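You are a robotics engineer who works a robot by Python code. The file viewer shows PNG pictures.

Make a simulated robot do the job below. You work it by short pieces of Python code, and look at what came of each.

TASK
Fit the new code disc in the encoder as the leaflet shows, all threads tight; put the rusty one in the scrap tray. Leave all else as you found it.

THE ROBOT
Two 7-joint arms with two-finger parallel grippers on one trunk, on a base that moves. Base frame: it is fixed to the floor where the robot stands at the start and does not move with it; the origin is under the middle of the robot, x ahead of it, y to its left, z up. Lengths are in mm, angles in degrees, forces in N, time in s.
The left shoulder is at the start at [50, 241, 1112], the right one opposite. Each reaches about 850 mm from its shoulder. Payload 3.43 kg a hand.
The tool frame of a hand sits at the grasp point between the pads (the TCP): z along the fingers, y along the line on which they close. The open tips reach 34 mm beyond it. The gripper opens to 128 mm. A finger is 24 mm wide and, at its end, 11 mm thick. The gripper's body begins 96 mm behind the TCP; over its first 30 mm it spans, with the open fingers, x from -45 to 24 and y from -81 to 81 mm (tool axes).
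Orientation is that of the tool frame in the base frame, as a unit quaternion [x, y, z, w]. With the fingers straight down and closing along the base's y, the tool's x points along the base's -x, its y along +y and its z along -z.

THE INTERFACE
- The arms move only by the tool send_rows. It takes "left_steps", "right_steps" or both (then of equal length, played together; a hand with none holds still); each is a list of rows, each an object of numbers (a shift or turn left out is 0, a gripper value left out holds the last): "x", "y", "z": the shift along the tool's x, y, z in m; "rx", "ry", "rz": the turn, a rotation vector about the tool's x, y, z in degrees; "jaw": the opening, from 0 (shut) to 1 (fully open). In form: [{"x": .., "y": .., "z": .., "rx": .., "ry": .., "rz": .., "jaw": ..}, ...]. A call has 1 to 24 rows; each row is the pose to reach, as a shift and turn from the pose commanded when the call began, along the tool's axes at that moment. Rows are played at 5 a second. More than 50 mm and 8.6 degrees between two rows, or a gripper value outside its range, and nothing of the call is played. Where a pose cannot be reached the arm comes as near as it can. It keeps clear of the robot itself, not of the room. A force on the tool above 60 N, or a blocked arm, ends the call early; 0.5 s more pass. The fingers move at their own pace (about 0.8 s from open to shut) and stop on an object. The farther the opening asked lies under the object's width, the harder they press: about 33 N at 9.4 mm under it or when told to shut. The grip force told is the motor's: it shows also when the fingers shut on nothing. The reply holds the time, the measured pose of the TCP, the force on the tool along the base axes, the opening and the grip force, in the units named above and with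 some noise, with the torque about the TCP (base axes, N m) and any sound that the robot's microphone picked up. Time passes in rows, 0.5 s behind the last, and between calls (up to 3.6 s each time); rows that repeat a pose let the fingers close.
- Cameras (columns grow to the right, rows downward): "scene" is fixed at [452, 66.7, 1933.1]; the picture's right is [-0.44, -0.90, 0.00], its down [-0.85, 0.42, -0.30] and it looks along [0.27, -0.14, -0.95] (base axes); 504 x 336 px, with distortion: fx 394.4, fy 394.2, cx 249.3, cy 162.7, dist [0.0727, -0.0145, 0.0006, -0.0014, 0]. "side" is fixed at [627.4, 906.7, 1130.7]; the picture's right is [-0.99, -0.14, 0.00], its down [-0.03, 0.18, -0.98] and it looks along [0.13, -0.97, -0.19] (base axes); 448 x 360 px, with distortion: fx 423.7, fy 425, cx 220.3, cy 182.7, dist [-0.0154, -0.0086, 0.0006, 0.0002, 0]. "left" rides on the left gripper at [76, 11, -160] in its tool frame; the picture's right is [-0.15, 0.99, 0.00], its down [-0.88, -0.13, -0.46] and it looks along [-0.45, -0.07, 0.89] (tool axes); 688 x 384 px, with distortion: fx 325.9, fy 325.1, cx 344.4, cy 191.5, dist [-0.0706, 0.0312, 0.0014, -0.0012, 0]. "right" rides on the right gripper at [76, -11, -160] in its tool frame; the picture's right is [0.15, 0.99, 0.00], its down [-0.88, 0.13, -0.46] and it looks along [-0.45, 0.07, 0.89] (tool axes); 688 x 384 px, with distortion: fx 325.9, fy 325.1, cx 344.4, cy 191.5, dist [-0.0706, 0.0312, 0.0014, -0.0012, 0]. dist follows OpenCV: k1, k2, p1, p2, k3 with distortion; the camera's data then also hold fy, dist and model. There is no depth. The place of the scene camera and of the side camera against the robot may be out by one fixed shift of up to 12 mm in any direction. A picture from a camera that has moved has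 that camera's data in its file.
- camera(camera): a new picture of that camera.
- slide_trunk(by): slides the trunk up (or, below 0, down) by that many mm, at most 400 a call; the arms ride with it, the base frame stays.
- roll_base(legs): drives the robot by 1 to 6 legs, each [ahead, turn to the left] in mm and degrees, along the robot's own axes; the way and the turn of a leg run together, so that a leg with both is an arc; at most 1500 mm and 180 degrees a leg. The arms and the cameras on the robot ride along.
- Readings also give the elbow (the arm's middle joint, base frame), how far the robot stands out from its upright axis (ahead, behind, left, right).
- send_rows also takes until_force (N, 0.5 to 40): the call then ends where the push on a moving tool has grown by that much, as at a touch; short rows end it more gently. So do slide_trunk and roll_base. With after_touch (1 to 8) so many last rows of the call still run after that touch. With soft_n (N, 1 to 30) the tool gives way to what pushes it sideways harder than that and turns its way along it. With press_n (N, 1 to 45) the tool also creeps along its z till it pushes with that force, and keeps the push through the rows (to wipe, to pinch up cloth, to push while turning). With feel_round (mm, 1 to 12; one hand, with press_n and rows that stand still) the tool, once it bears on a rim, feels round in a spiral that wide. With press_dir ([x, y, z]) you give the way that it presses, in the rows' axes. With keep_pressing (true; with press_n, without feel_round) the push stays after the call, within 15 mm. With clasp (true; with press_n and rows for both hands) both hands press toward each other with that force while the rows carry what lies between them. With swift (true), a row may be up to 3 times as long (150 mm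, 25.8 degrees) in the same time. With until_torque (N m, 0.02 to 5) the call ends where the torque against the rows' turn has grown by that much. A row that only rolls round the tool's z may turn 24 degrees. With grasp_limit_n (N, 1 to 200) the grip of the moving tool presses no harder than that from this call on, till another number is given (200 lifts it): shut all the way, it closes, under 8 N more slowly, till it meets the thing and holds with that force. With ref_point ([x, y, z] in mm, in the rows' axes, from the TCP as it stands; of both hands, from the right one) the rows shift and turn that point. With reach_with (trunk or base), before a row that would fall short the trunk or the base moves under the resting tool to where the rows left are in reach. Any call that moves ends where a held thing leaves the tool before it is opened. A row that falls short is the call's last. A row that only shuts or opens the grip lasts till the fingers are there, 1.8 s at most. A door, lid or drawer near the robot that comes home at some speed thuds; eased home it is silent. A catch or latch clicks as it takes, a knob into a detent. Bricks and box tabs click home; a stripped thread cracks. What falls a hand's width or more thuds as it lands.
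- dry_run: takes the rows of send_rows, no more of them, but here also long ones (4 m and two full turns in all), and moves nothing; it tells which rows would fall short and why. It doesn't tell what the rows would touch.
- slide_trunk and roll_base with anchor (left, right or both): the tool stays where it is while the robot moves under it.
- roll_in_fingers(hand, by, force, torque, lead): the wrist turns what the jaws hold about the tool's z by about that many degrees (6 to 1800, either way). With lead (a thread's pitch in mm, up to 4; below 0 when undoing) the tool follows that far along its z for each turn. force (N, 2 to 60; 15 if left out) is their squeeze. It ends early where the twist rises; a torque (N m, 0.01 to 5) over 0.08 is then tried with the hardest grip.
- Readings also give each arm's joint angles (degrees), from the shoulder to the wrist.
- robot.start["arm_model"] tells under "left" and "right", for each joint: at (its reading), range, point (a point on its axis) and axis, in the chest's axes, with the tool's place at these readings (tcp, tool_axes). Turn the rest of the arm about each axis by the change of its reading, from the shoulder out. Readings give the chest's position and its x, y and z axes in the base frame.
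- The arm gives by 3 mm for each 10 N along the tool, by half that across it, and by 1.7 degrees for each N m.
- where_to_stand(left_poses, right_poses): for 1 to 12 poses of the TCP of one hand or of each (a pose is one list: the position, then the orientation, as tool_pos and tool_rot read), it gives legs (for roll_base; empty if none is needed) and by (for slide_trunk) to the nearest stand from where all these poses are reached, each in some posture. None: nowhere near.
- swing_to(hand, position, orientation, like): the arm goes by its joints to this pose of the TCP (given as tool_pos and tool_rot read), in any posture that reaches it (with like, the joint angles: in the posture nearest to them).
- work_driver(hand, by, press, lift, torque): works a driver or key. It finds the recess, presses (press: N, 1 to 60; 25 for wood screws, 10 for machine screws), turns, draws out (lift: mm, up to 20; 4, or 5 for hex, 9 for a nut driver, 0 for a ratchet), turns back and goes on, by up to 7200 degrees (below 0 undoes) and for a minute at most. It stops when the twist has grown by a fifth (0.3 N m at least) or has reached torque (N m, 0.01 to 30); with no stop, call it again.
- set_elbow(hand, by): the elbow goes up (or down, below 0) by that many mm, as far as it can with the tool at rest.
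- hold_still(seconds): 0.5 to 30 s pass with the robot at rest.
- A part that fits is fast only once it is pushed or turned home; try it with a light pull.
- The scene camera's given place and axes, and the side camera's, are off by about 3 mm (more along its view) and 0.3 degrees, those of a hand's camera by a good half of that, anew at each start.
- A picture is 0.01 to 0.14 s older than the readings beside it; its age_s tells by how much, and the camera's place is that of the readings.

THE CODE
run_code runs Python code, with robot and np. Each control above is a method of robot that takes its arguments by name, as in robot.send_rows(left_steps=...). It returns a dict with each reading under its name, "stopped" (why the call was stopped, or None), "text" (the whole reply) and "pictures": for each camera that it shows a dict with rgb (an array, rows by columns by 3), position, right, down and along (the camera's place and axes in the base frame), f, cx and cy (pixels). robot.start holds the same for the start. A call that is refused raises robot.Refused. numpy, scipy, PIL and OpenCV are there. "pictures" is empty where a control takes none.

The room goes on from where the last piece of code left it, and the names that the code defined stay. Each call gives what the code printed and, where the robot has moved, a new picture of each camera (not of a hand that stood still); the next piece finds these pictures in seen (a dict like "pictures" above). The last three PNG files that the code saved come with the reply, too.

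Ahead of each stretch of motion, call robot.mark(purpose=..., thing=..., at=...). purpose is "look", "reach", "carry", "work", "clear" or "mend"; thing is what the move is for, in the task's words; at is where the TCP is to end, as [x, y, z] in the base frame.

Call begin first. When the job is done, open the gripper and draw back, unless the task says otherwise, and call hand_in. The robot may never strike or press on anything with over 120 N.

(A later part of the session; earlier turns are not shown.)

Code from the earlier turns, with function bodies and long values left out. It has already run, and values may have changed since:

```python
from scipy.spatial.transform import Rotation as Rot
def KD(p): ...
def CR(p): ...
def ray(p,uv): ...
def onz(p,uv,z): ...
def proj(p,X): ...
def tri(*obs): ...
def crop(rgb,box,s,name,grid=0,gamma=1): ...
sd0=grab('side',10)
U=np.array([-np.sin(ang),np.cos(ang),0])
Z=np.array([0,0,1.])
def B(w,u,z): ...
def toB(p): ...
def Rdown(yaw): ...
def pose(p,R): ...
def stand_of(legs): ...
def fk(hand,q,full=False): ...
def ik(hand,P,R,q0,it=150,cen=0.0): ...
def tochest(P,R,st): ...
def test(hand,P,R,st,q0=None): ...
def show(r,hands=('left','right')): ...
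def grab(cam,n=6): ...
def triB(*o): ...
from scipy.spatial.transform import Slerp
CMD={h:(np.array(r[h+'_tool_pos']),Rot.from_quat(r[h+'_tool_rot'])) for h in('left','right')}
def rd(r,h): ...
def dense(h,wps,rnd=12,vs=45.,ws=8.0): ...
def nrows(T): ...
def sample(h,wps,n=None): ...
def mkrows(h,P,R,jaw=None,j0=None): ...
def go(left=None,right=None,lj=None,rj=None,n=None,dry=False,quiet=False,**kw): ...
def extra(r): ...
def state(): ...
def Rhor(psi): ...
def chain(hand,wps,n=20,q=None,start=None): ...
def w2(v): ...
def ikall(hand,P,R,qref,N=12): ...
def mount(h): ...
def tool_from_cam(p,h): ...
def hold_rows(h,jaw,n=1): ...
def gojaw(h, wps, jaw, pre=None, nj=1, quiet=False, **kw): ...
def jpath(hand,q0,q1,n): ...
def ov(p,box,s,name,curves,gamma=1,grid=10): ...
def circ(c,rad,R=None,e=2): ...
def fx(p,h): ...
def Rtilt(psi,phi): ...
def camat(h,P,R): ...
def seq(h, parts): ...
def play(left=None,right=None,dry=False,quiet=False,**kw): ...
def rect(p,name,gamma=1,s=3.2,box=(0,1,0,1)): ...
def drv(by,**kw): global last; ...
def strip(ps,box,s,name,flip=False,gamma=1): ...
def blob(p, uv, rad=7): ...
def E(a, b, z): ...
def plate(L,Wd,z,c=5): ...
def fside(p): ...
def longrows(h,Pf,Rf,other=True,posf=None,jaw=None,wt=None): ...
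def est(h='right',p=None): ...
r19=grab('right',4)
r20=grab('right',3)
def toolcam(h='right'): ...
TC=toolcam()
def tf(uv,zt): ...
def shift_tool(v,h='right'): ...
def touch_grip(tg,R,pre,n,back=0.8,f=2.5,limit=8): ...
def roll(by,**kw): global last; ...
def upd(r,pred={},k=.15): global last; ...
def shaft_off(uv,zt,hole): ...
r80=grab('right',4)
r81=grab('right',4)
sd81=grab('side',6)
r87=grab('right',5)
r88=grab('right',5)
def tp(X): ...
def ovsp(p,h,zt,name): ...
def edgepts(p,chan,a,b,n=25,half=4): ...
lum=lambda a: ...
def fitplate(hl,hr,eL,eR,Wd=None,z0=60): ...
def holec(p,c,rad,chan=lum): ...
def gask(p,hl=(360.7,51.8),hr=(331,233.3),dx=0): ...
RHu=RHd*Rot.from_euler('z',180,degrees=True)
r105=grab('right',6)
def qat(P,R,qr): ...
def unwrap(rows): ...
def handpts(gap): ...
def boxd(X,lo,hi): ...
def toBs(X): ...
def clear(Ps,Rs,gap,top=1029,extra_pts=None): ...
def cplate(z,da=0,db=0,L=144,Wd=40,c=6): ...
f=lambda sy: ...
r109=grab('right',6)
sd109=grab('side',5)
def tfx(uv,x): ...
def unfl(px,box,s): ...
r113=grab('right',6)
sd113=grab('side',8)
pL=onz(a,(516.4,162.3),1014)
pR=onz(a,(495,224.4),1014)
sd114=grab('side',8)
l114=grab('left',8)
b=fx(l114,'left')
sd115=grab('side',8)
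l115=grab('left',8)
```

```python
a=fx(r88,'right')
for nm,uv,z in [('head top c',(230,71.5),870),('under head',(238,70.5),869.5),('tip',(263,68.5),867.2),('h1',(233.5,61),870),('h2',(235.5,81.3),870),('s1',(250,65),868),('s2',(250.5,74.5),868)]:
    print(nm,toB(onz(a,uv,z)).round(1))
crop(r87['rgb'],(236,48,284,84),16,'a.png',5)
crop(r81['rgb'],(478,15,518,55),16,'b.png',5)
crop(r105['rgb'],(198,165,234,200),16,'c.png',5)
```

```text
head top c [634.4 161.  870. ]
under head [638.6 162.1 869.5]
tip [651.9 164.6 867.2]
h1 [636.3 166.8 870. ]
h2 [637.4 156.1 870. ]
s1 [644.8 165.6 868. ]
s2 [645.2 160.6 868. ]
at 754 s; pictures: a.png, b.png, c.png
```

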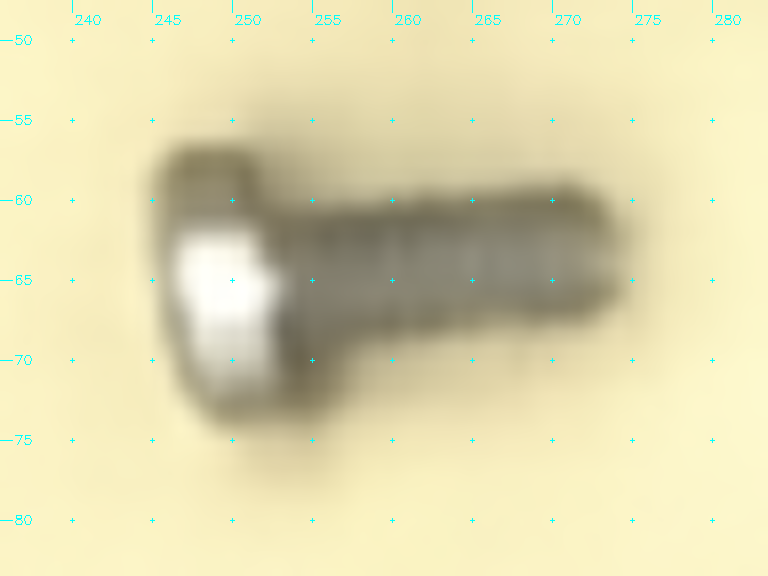

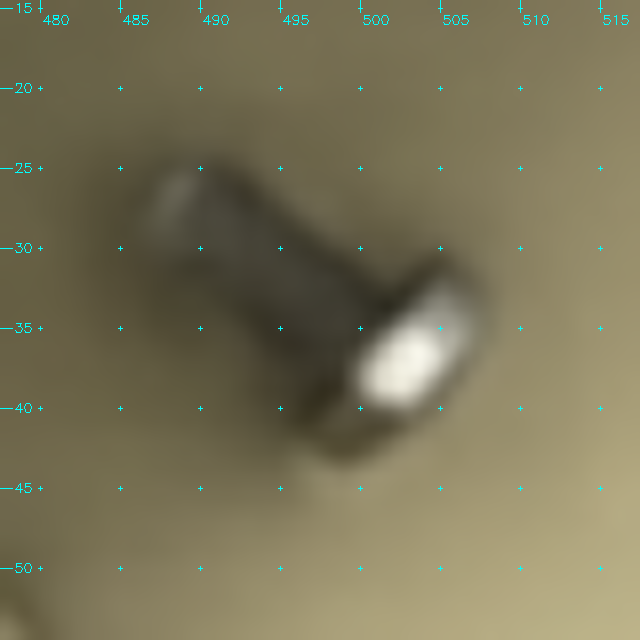

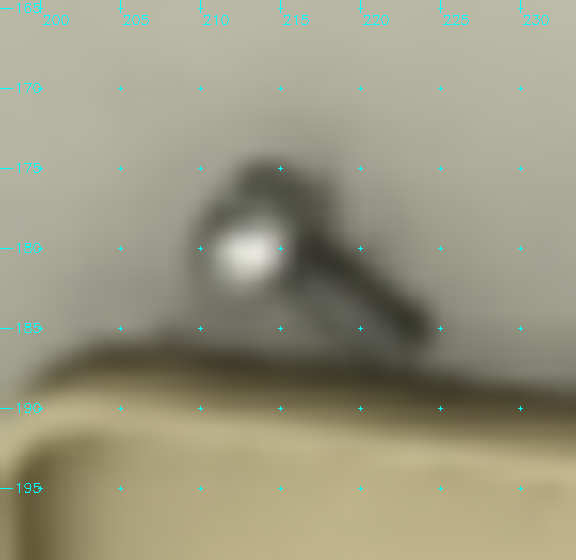

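```python
crop(r88['rgb'],(200,5,300,95),10,'a.png',5)
crop(r81['rgb'],(500,105,570,165),14,'b.png',5)
crop(r80['rgb'],(510,35,580,90),14,'c.png',5)
```

```text
at 754 s; pictures: a.png, b.png, c.png
```

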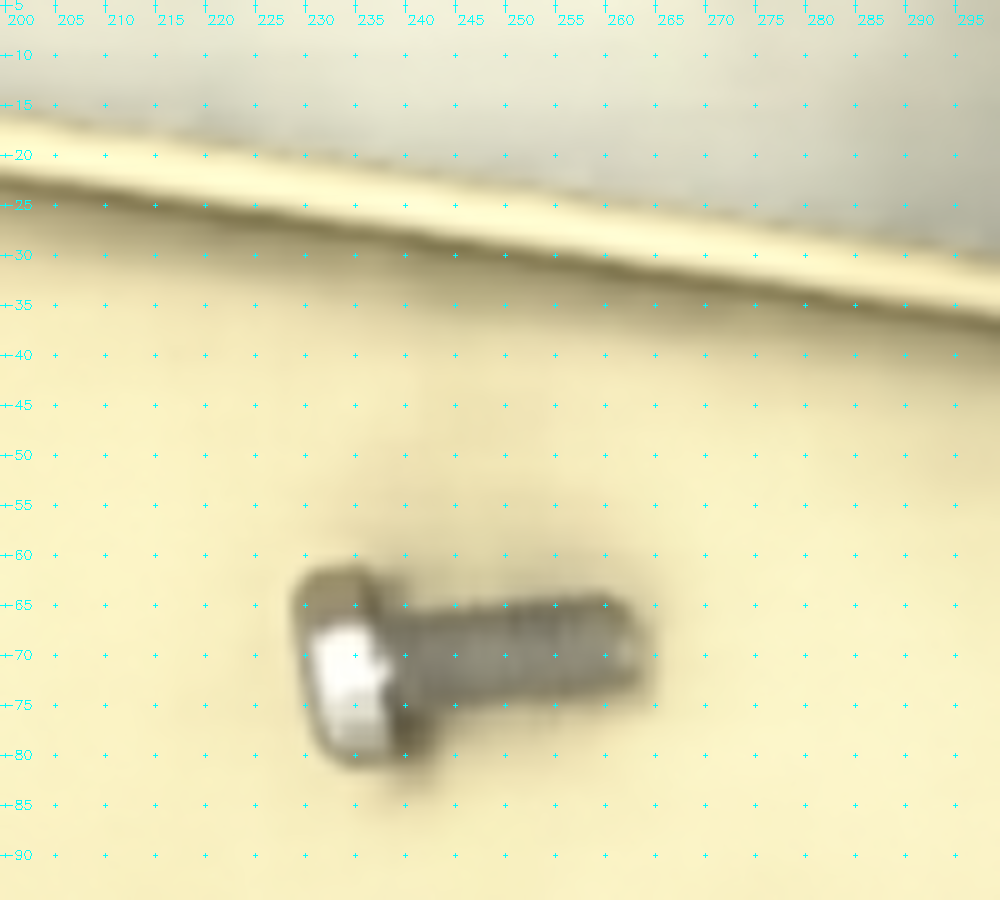

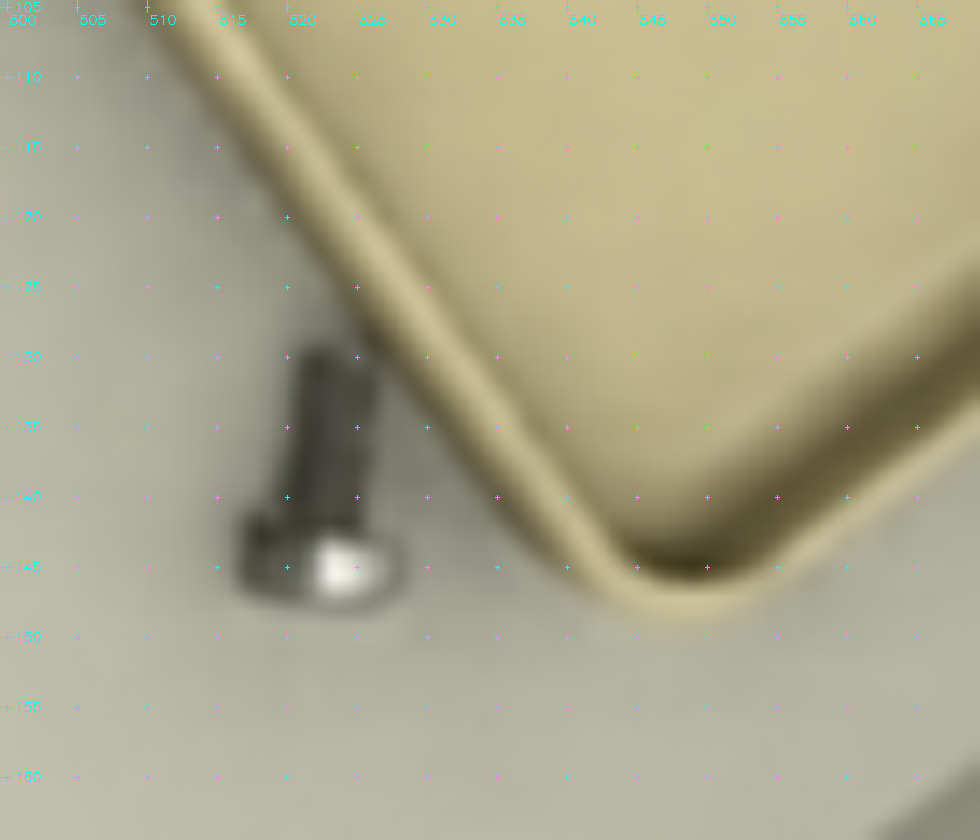

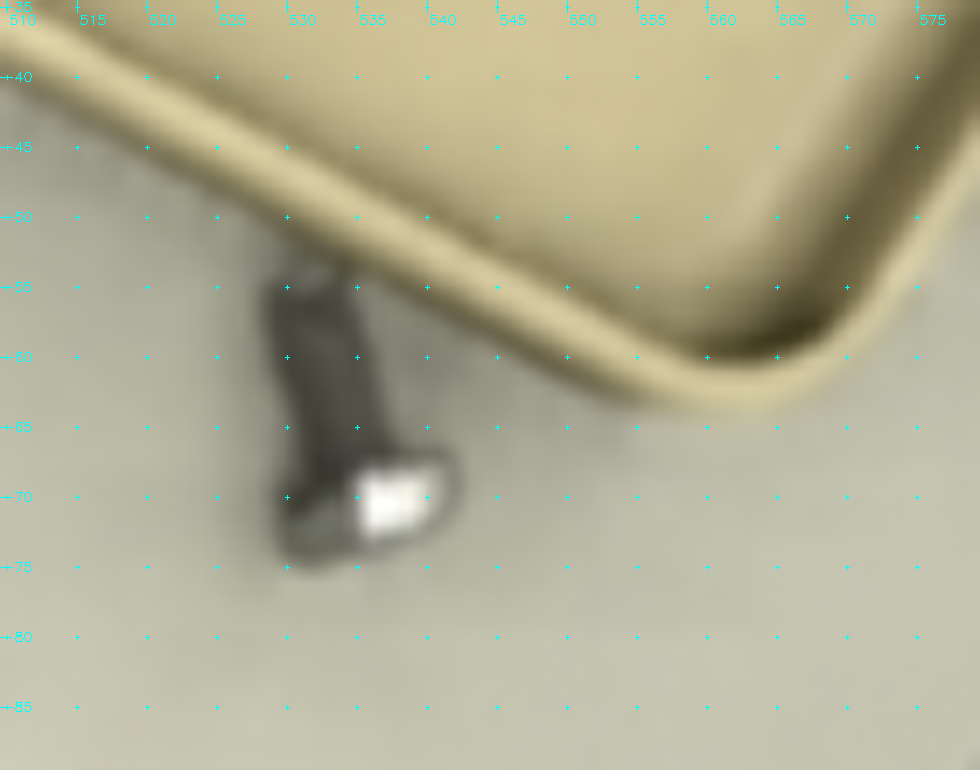

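```python
a=fx(r88,'right')
print('rim inner/outer r88',[toB(onz(a,uv,z)).round(1).tolist() for uv,z in [((235,28.3),866),((235,26.5),873),((235,21),873),((280,34.8),866)]])
for nm,p,pts in [('r81',r81,[('headc',(522.3,144.7),868),('tip',(523.5,129.8),865.3),('hl',(516.3,144),868),('hr',(528.5,145),868),('rim bot',(535,141.5),863),('rim bot2',(520,121.5),863),('rim top',(535,137.5),873),('rim corner',(549,149.5),873)]),
                 ('r80',r80,[('headc',(535.5,70.8),868),('tip',(531.3,54.7),865.3),('hl',(529.3,72.3),868),('hr',(542.2,69),868),('rim bot',(545,59.8),863),('rim bot2',(520,46.3),863),('rim top',(545,57),873)])]:
    a=fx(p,'right'); print(nm,[(n,toB(onz(a,uv,z)).round(1).tolist()) for n,uv,z in pts])
```

```text
rim inner/outer r88 [[635.8, 183.3, 866.0], [637.9, 184.4, 873.0], [637.9, 187.1, 873.0], [660.0, 183.2, 866.0]]
r81 [('headc', [538.6, 199.9, 868.0]), ('tip', [549.3, 190.4, 865.3]), ('hl', [543.5, 203.8, 868.0]), ('hr', [533.8, 195.5, 868.0]), ('rim bot', [529.0, 187.7, 863.0]), ('rim bot2', [557.6, 188.0, 863.0]), ('rim top', [539.4, 187.9, 873.0]), ('rim corner', [518.5, 184.0, 873.0])]
r80 [('headc', [539.2, 200.0, 868.0]), ('tip', [549.5, 189.9, 865.3]), ('hl', [543.7, 203.4, 868.0]), ('hr', [534.5, 196.3, 868.0]), ('rim bot', [534.0, 188.0, 863.0]), ('rim bot2', [561.8, 187.8, 863.0]), ('rim top', [541.2, 187.8, 873.0])]
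at 754 s; pictures: none, as the robot has not moved
```

```python
P0,R0=CMD['right']
RS2=Rdown(-14.3+10.6)
PS2=B(628.1,159.9,899)
sl=Slerp([0,1],Rot.concatenate([R0,RS2]))
wp=[(P0+Z*28-U*8,R0,.5),(B(670,205,1062),sl(.3)),(B(640,160,1000),sl(.8)),(PS2+Z*45,RS2),(PS2+Z*22,RS2,.5)]
Ps,Rs=sample('right',wp,24); print(clear(Ps,Rs,47,1029))
play(right=[('m',wp,None,24)],dry=True)
rows,_=seq('right',[('m',wp,None,24)])
print(np.round([np.degrees((Rs[i].inv()*Rs[i+1]).magnitude()) for i in range(23)],1))
print([q.round(0) for q in ikall('right',PS2,RS2,np.array([85,30,-88,100,-95,88,-116.]),4)])
```

```text
[[  0.   6.   7.   6.   6.   6.   7.  13.  10.   3.   0.   0.   2.   9.
   14.  21.  27.  32.  35.  36.  30.  14.   0.   0.]
 [110. 127. 131. 135. 140. 145. 152. 153. 145. 136. 128. 120. 113. 106.
   99.  93.  88.  83.  71.  59.  48.  37.  20.  12.]]
rows 24 every row is in reach
[0.  5.7 6.3 6.3 6.3 6.3 6.3 6.3 6.3 6.3 6.3 6.3 6.3 6.3 6.3 6.3 6.3 6.3
 6.3 6.3 6.3 0.9 0. ]
[array([  86.,   30.,  -98.,  103.,  -96.,   81., -108.]), array([ 73.,  30., -82., 103.,  75., -92.,  70.])]
at 754 s; pictures: scene, side
```

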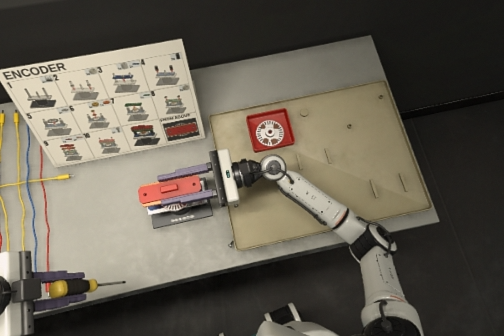

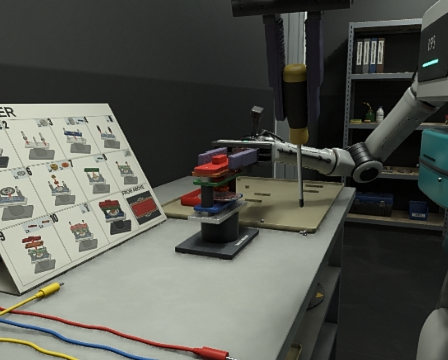

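```python
def boxl(x0,x1,y0,y1,z):
    return np.array([[x0,y0,z],[x1,y0,z],[x1,y1,z],[x0,y1,z],[x0,y0,z]],float)
P,R=tool_from_cam(r109,'right')
ov(fside(sd109),(195,100,320,200),9,'a.png',[P+R.apply(boxl(-45,24,-70,70,-96)),P+R.apply(boxl(-45,24,-70,70,-126))],gamma=.6,grid=0)
P,R=tool_from_cam(r113,'right')
ov(fside(sd113),(195,95,320,195),9,'b.png',[P+R.apply(boxl(-45,24,-70,70,-96)),P+R.apply(boxl(-45,24,-70,70,-126))],gamma=.6,grid=0)
P,R=tool_from_cam(r81,'right')
ov(fside(sd81),(160,30,270,140),9,'c.png',[P+R.apply(boxl(-45,24,-70,70,-96)),P+R.apply(boxl(-45,24,-70,70,-126))],gamma=.6,grid=0)
```

```text
at 754 s; pictures: a.png, b.png, c.png
```

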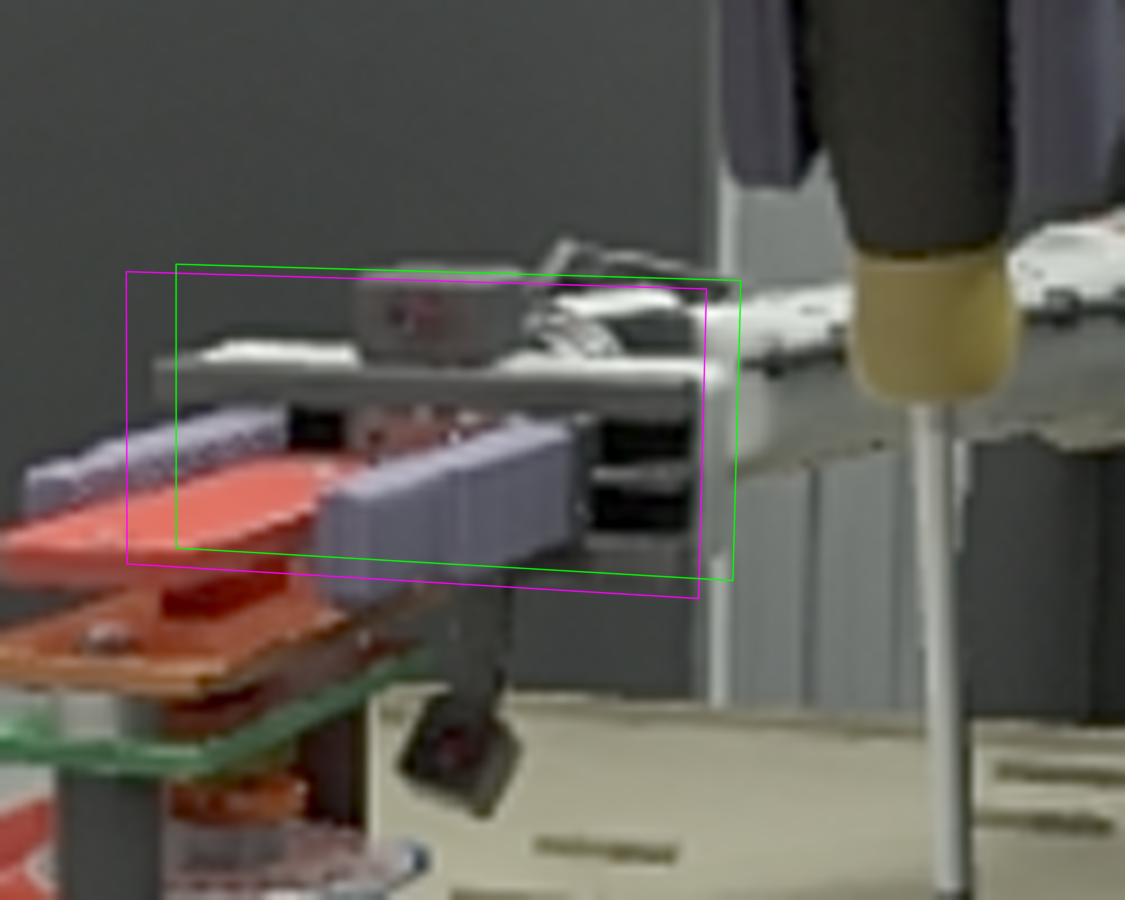

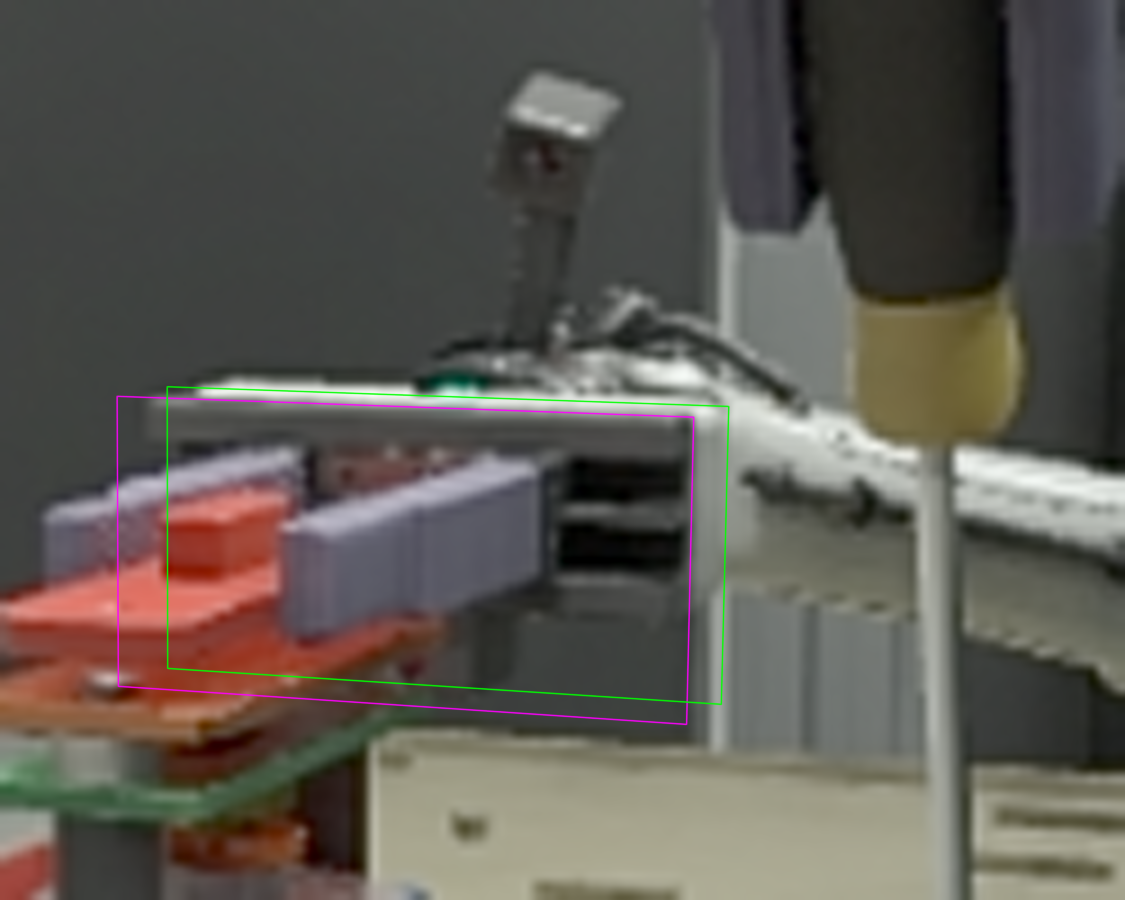

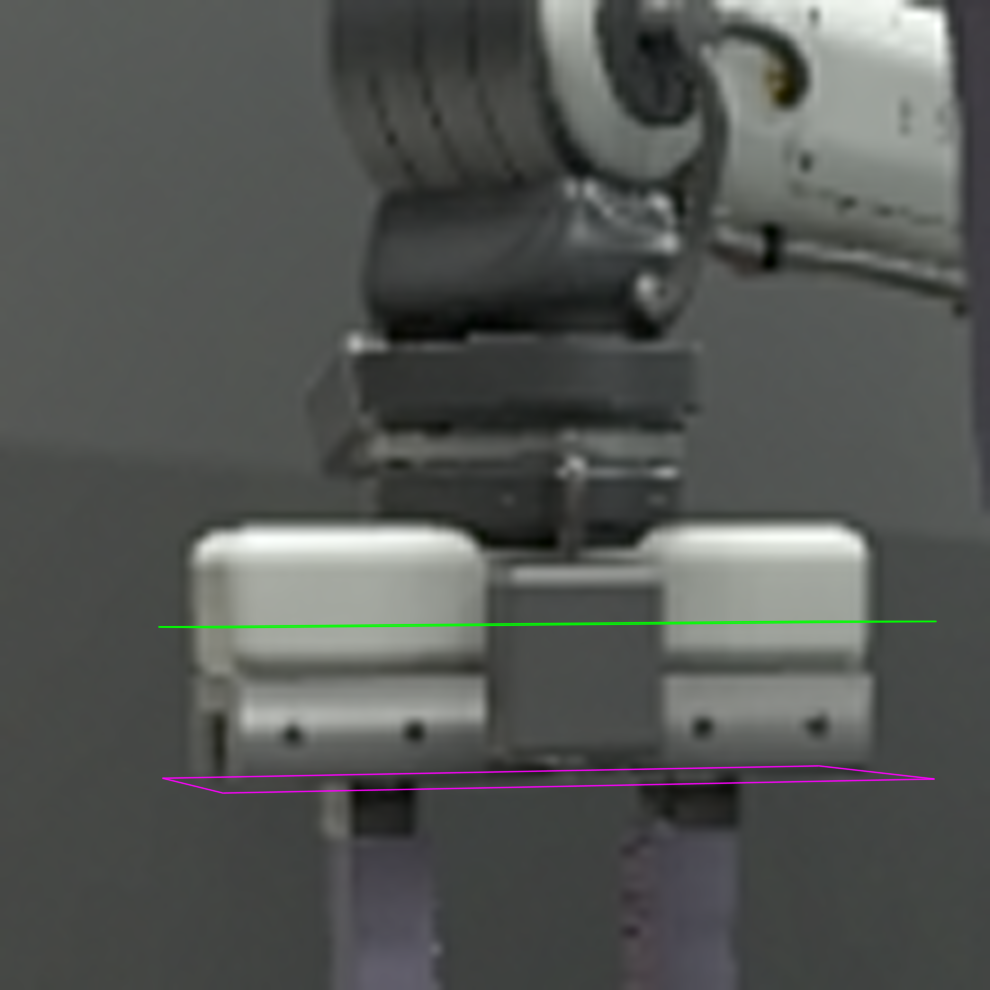

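```python
def handpts(gap):
    pts=[]
    for sy in(-1,1):
        for z in np.linspace(-96,34,14):
            th=11 if z>0 else 17+(-z)*0.06
            for x in(-12,0,12):
                for y in(gap/2,gap/2+th): pts.append([x,sy*y,z])
    for x in(-25,25):
        for y in np.linspace(-66,66,9):
            for z in(-96,-110,-126,-146): pts.append([x,y,z])
    for y in(-18,18):
        for z in(-98,-140): pts.append([-45,y,z])
    for x in(58,100):
        for y in(-30,8):
            for z in(-145,-185): pts.append([x,y,z])
    return np.array(pts,float)
wp=[(P0+Z*32-U*8,R0,.5),(B(668,200,1078),sl(.25)),(B(632,150,1030),sl(.7)),(PS2+Z*70-U*4,RS2),(PS2+Z*22,RS2,.6)]
Ps,Rs=sample('right',wp,24); print(clear(Ps,Rs,47,1029))
play(right=[('m',wp,None,24)],dry=True)
print(np.round([np.degrees((Rs[i].inv()*Rs[i+1]).magnitude()) for i in range(23)],1))
```

```text
[[  0.   8.  13.  15.  18.  20.  27.  27.  22.  19.  17.  20.  23.  31.
   38.  43.  43.  44.  42.  41.  39.  25.  13.  13.]
 [111. 129. 141. 152. 164. 170. 172. 163. 154. 146. 139. 132. 125. 119.
  113. 106.  96.  87.  78.  70.  62.  44.  22.  12.]]
rows 24 every row is in reach
[0.  5.1 6.6 6.6 6.6 6.6 6.6 6.6 6.6 6.6 6.6 6.6 6.6 6.6 6.6 6.6 6.6 6.6
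 6.6 6.6 1.9 0.  0. ]
at 754 s; pictures: scene, side
```

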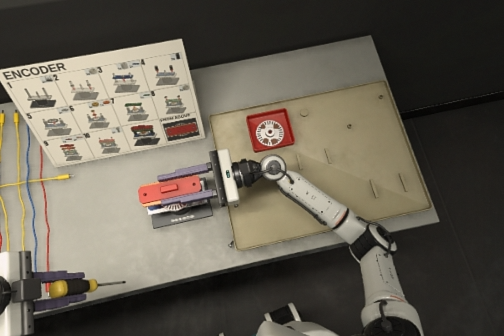

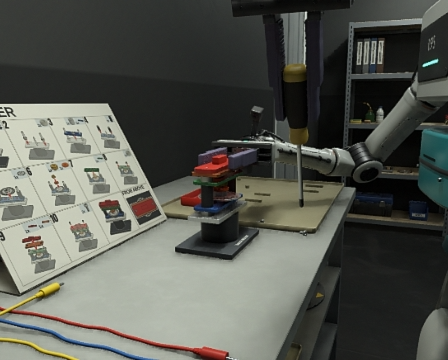

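```python
robot.mark(purpose='clear',thing='red cover',at=list(map(float,P0+Z*36)))
r=play(right=[('m',[(P0+Z*36-U*6,R0)],None,3)],quiet=True,grasp_limit_n=200)
robot.mark(purpose='mend',thing='screw (fell on the mat)',at=list(map(float,PS2)))
wp=wp[1:]
rows,end=seq('right',[('m',wp,None,22),('w',1)])
for i,row in enumerate(rows):
    if i>=5: row['jaw']=20/128
r=robot.send_rows(right_steps=rows); upd(r,{'right':end}); show(r,('right',)); extra(r)
r116=grab('right',8); sd116=grab('side',5); Pe=est('right',r116); print(toB(Pe),toB(CMD['right'][0]))
crop(r116['rgb'],(310,125,380,205),12,'a.png',5)
strip([sd116],(185,135,300,215),8,'c.png',gamma=.7)
```

```text
t 760.4 stopped: None
right pos [646.5, -0.4, 922.4] B [627.1 157.1 922.4] rot [0.03, 1.0, -0.001, -0.001] F [-0.2, -0.6, -0.3] T [0.02, -0.01, 0.0] gap 19.9 grip 0.1 q [73.6, 30.6, -79.1, 104.2, -103.0, 95.8, -109.8]
  >> right joints allow a turn about the tool's z of: [290.0, -60.0]
[627.0850554  157.76466892 922.13134148] [627.80591117 159.06274689 921.42      ]
at 760 s; pictures: scene, right, side, a.png, c.png
```

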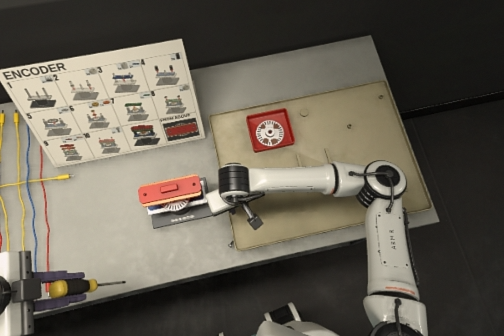

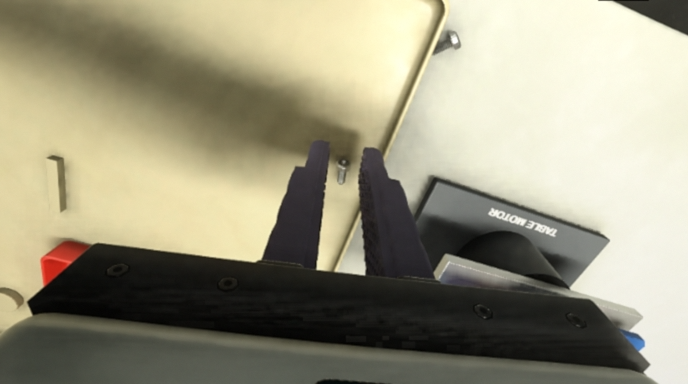

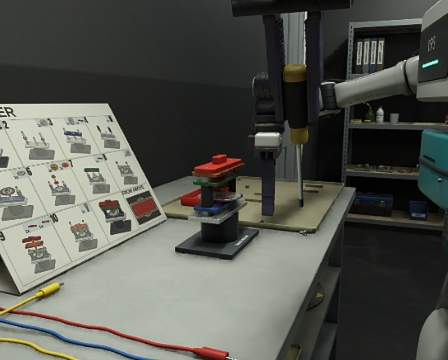

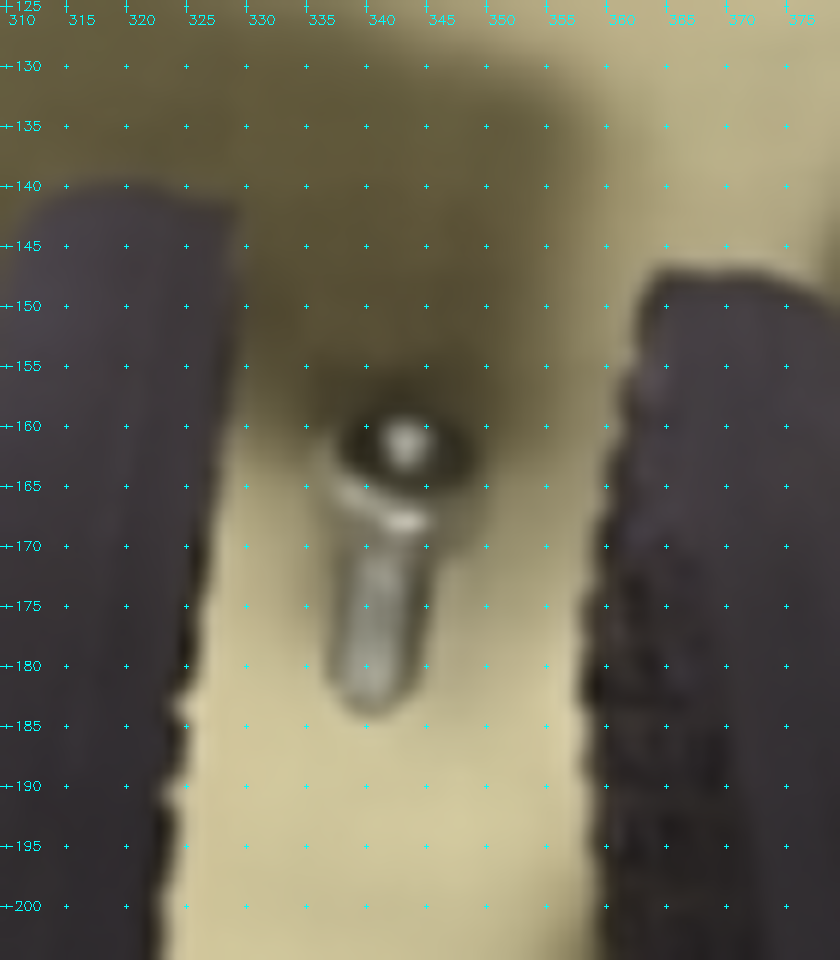

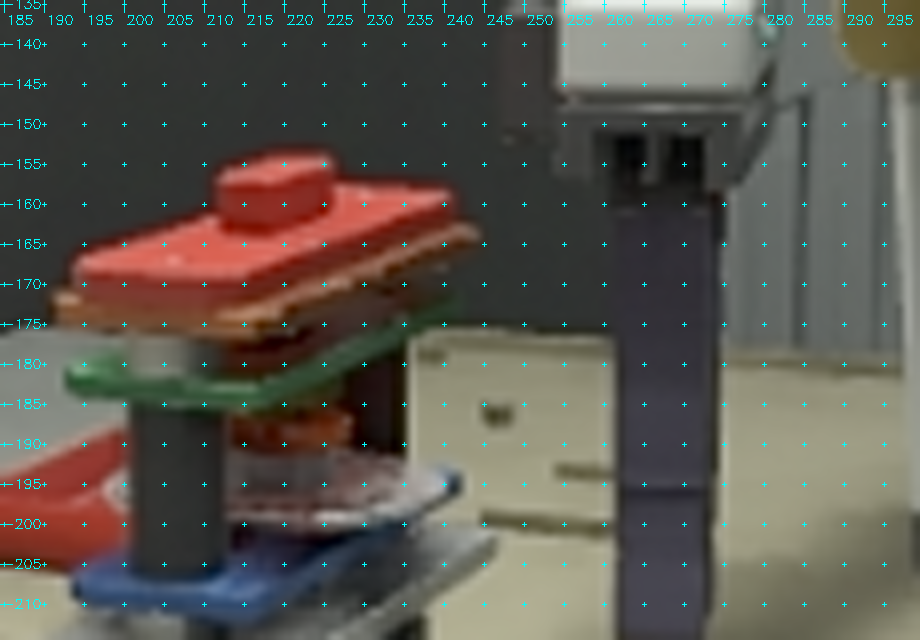

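```python
def screwc(h,s,D=10.5,H=4,d=5,L=14):
    h=np.array(h,float); s=np.array(s,float)/np.linalg.norm(s); e1=np.cross(s,[0.01,1,0.02]); e1/=np.linalg.norm(e1); e2=np.cross(s,e1)
    t=np.linspace(0,2*np.pi,49); ring=lambda o,r:h+s*o+r*(np.cos(t)[:,None]*e1+np.sin(t)[:,None]*e2)
    return [ring(0,D/2),ring(H,D/2),ring(H+L,d/2),np.array([h+s*H+e2*d/2,h+s*(H+L)+e2*d/2,h+s*(H+L)-e2*d/2,h+s*H-e2*d/2])]
h=tf((343.2,162),51.8); t=tf((340.4,182),55.3); print(h.round(1),t.round(1),np.linalg.norm(h-t),np.degrees(np.arctan2(-(t-h)[1],-(t-h)[0])))
ov(dict(TC,rgb=r116['rgb']),(325,150,362,192),20,'a.png',screwc(h,t-h),grid=0,gamma=.8)
```

```text
[-8.5  0.8 51.8] [-25.8   1.2  55.3] 17.662592881585727 -1.4871641808952818
at 760 s; pictures: a.png
```

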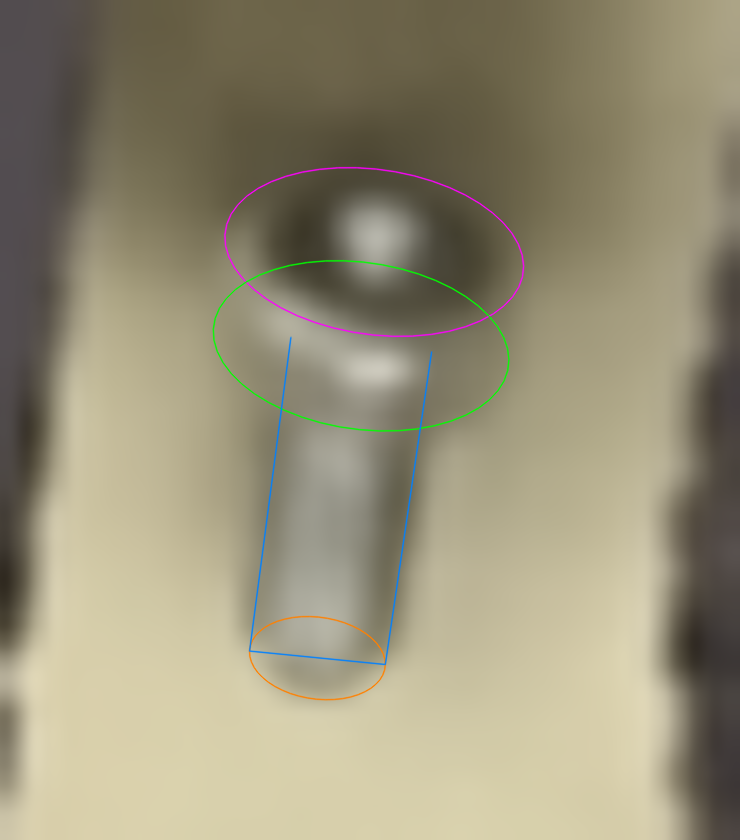

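```python
R2=CMD['right'][1]*Rot.from_euler('z',-1.3,degrees=True)
P1=shift_tool([-1.8,0.5,0]); 
Pa=P1.copy(); Pa[2]=912; Pb=P1.copy(); Pb[2]=896.5
r=play(right=[('m',[(Pa,R2)],15.5,2),('w',1),('m',[(Pb,R2)],None,5)],until_force=2.5)
r117=grab('right',8); Pe=est('right',r117); print(toB(Pe),toB(CMD['right'][0]))
crop(r117['rgb'],(315,135,375,210),12,'a.png',5,gamma=.7)
```

```text
t 762.8 stopped: stopped in row 8 (right hand): the force on the tool changed by as much as was asked; the commanded pose now lies on the row's line, as far along as the tool got
right pos [649.7, 1.5, 898.5] B [629.8 159.7 898.5] rot [0.022, 1.0, -0.001, 0.0] F [-1.4, -0.5, 0.6] T [-0.01, -0.03, 0.02] gap 15.2 grip 0.0 q [71.7, 30.1, -80.8, 102.6, -105.4, 93.3, -111.6]
  >> right joints allow a turn about the tool's z of: [290.0, -60.0]
  >> stopped in row 8 (right hand): the force on the tool changed by as much as was asked; the commanded pose now lies on the row's line, as far along as the tool got
  err right [ 0.3 -0.2  2. ] [-0.08 -0.03 -0.2 ]
[628.98475692 160.58660827 898.3076027 ] [629.48495244 159.88178203 898.5       ]
at 763 s; pictures: scene, right, side, a.png
```

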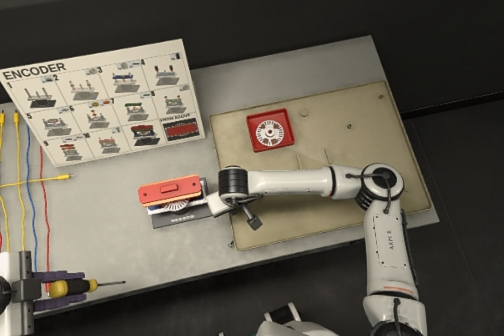

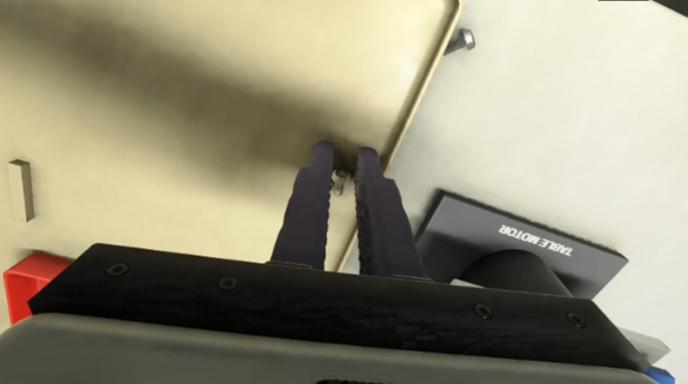

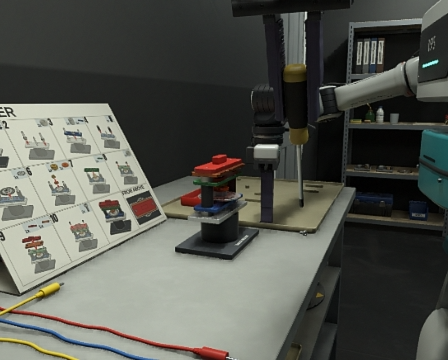

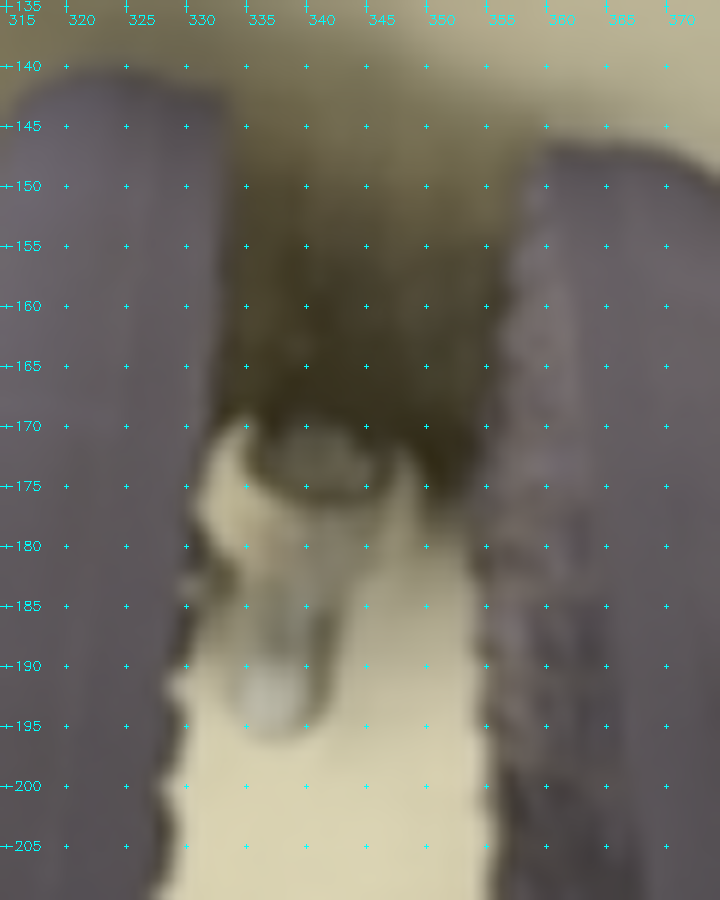

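```python
h=tf((340.8,172),28.1); t=tf((337.3,193.5),31.6); print(h.round(1),t.round(1),np.linalg.norm(h-t),np.degrees(np.arctan2(-(t-h)[1],-(t-h)[0])))
P1=shift_tool([0,h[1]*.9,-0.6])
r=play(right=[('m',[(P1,CMD['right'][1])],None,1),('w',1),('j',0),('w',2)],grasp_limit_n=8)
r118=grab('right',8); Pe=est('right',r118); print(toB(Pe))
strip([r117,r118],(320,150,365,205),12,'a.png',gamma=.7)
```

```text
[-5.9 -1.1 28.1] [-23.2  -1.   31.6] 17.648198592538076 -0.3116209754490292
t 764.3 stopped: None
right pos [649.6, 1.6, 899.0] B [629.6 159.8 899. ] rot [0.022, 1.0, 0.0, 0.0] F [-0.1, 0.5, 0.0] T [-0.02, 0.0, 0.01] gap 10.5 grip 7.4 q [71.7, 30.3, -80.7, 102.8, -105.3, 93.4, -111.6]
  >> right joints allow a turn about the tool's z of: [290.0, -60.0]
  err right [-0.   0.9 -0.1] [ 0.03 -0.04 -0.2 ]
[628.81383899 159.45285382 898.56584057]
at 764 s; pictures: scene, right, side, a.png
```

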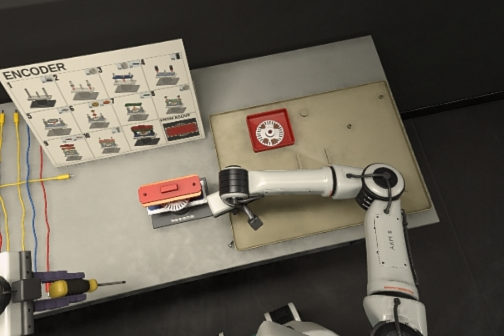

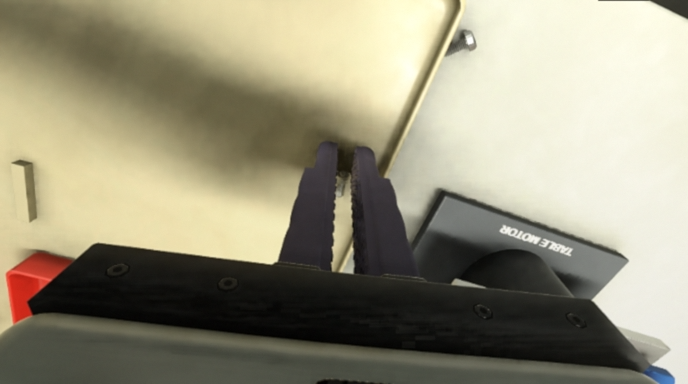

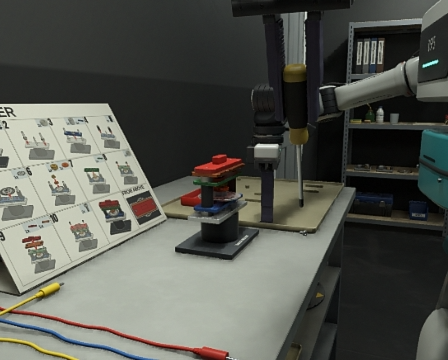

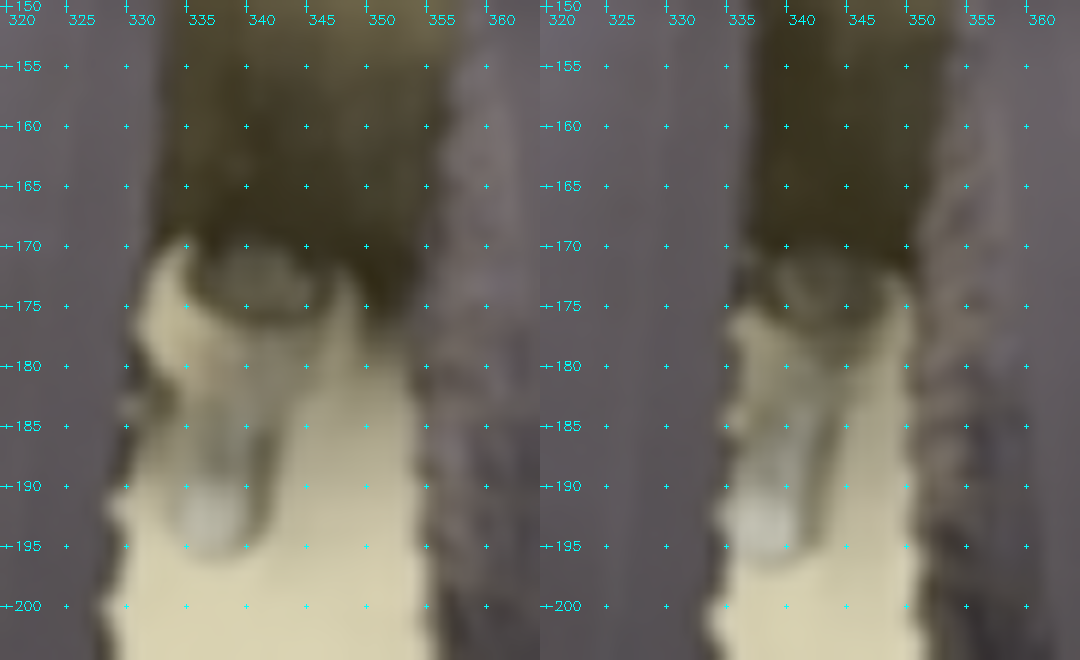

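```python
print(tfx((343.3,234.8),0.3).round(1))
tipT=np.array([-23.7,-0.2,31.9])
RI=RHu*Rot.from_euler('y',-11.7,degrees=True)
HL=B(680.8,364.8,1017); HR=B(680.2,248.8,1017)
def tcp_for(tip,R,tt=None): return tip-R.apply(tipT if tt is None else tt)
P0,R0=CMD['right']; sl=Slerp([0,1],Rot.concatenate([R0,RI]))
Pe_=tcp_for(HL+Z*9,RI); print(toB(Pe_))
wp=[(P0+Z*50-U*5,R0,.6),(B(628,150,1030),sl(.25)),(B(655,205,1095),sl(.7)),(Pe_+Z*30-U*25,RI),(Pe_+Z*12,RI,.5),(Pe_,RI,.3)]
Ps,Rs=sample('right',wp,24); print(clear(Ps,Rs,10.5,1029,np.array([tipT])))
play(right=[('m',wp,None,24)],dry=True)
print(np.round([np.degrees((Rs[i].inv()*Rs[i+1]).magnitude()) for i in range(23)],1))
print([q.round(0) for q in ikall('right',Pe_,RI,np.array([50,30,-60,90,-30,40,-90.]),3)])
```

```text
[  0.3  -0.1 -49.4]
[ 680.90773685  338.36831414 1055.67649533]
[[ 14.  15.  27.  47.  61.  63.  63.  56.  48.  39.  31.  26.  27.  30.
   31.  30.  29.  28.  28.  27.  24.  13.   2.   0.]
 [  2.  25.  45.  62.  79.  96. 113. 122. 130. 139. 147. 156. 164. 173.
  181. 184. 183. 182. 182. 181. 178. 167. 156. 151.]]
rows 24 every row is in reach
[0.  2.2 6.7 6.7 6.7 6.7 6.7 6.7 6.7 6.7 6.7 6.7 6.7 6.7 6.7 6.7 6.7 6.7
 6.7 5.1 0.  0.  0. ]
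[array([ 67.,  36., -78.,  95., -46.,  26., -64.]), array([ 101.,   30., -125.,   95., -133.,  -26.,   44.])]
at 764 s; pictures: scene, side
```

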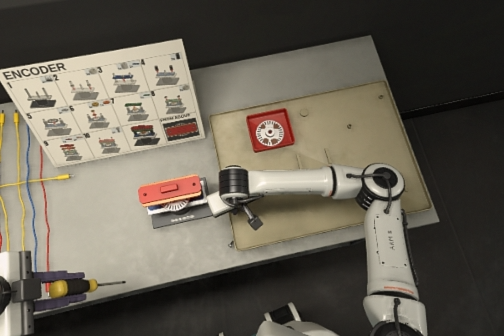

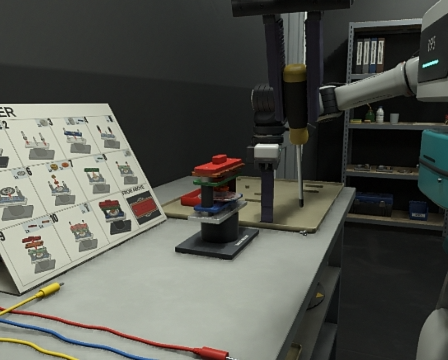

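```python
HL=B(680.6,364.0,1017); HR=B(680.2,248.0,1017)
Pe_=tcp_for(HL+Z*9,RI)
wp=[(P0+Z*50-U*5,R0,.5),(B(628,150,1030),sl(.25)),(B(655,205,1095),sl(.7)),(Pe_+Z*28-U*25,RI)]
robot.mark(purpose='mend',thing='screw (into the left hole of the cover)',at=list(map(float,Pe_-Z*15)))
r=play(right=[('m',wp,None,22)],quiet=True)
r=play(right=[('m',[(Pe_+Z*10,RI,.4),(Pe_,RI,.25)]),('w',1)])
r119=grab('right',8); sd119=grab('side',8); l119=grab('left',8); Pe=est('right',r119); print(toB(Pe))
strip([r118,r119],(320,150,365,225),12,'a.png',gamma=.7)
strip([l119],(500,145,550,200),16,'b.png')
strip([sd119],(190,135,230,178),20,'c.png',gamma=.7)
```

```text
t 770.3 stopped: None
right pos [742.7, 160.9, 1055.0] B [ 681.1  337.  1055. ] rot [0.615, 0.474, 0.498, -0.387] F [0.4, -0.5, -0.3] T [0.01, -0.01, -0.05] gap 10.5 grip 7.2 q [52.9, 30.7, -57.4, 95.1, -70.3, 37.5, -50.1]
  >> right joints allow a turn about the tool's z of: [320.0, -120.0]
  err right [ 0.4 -0.6 -0.7] [-0.07  0.25 -0.27]
[ 680.70523472  337.56199284 1055.28532717]
at 770 s; pictures: scene, right, side, a.png, b.png, c.png
```

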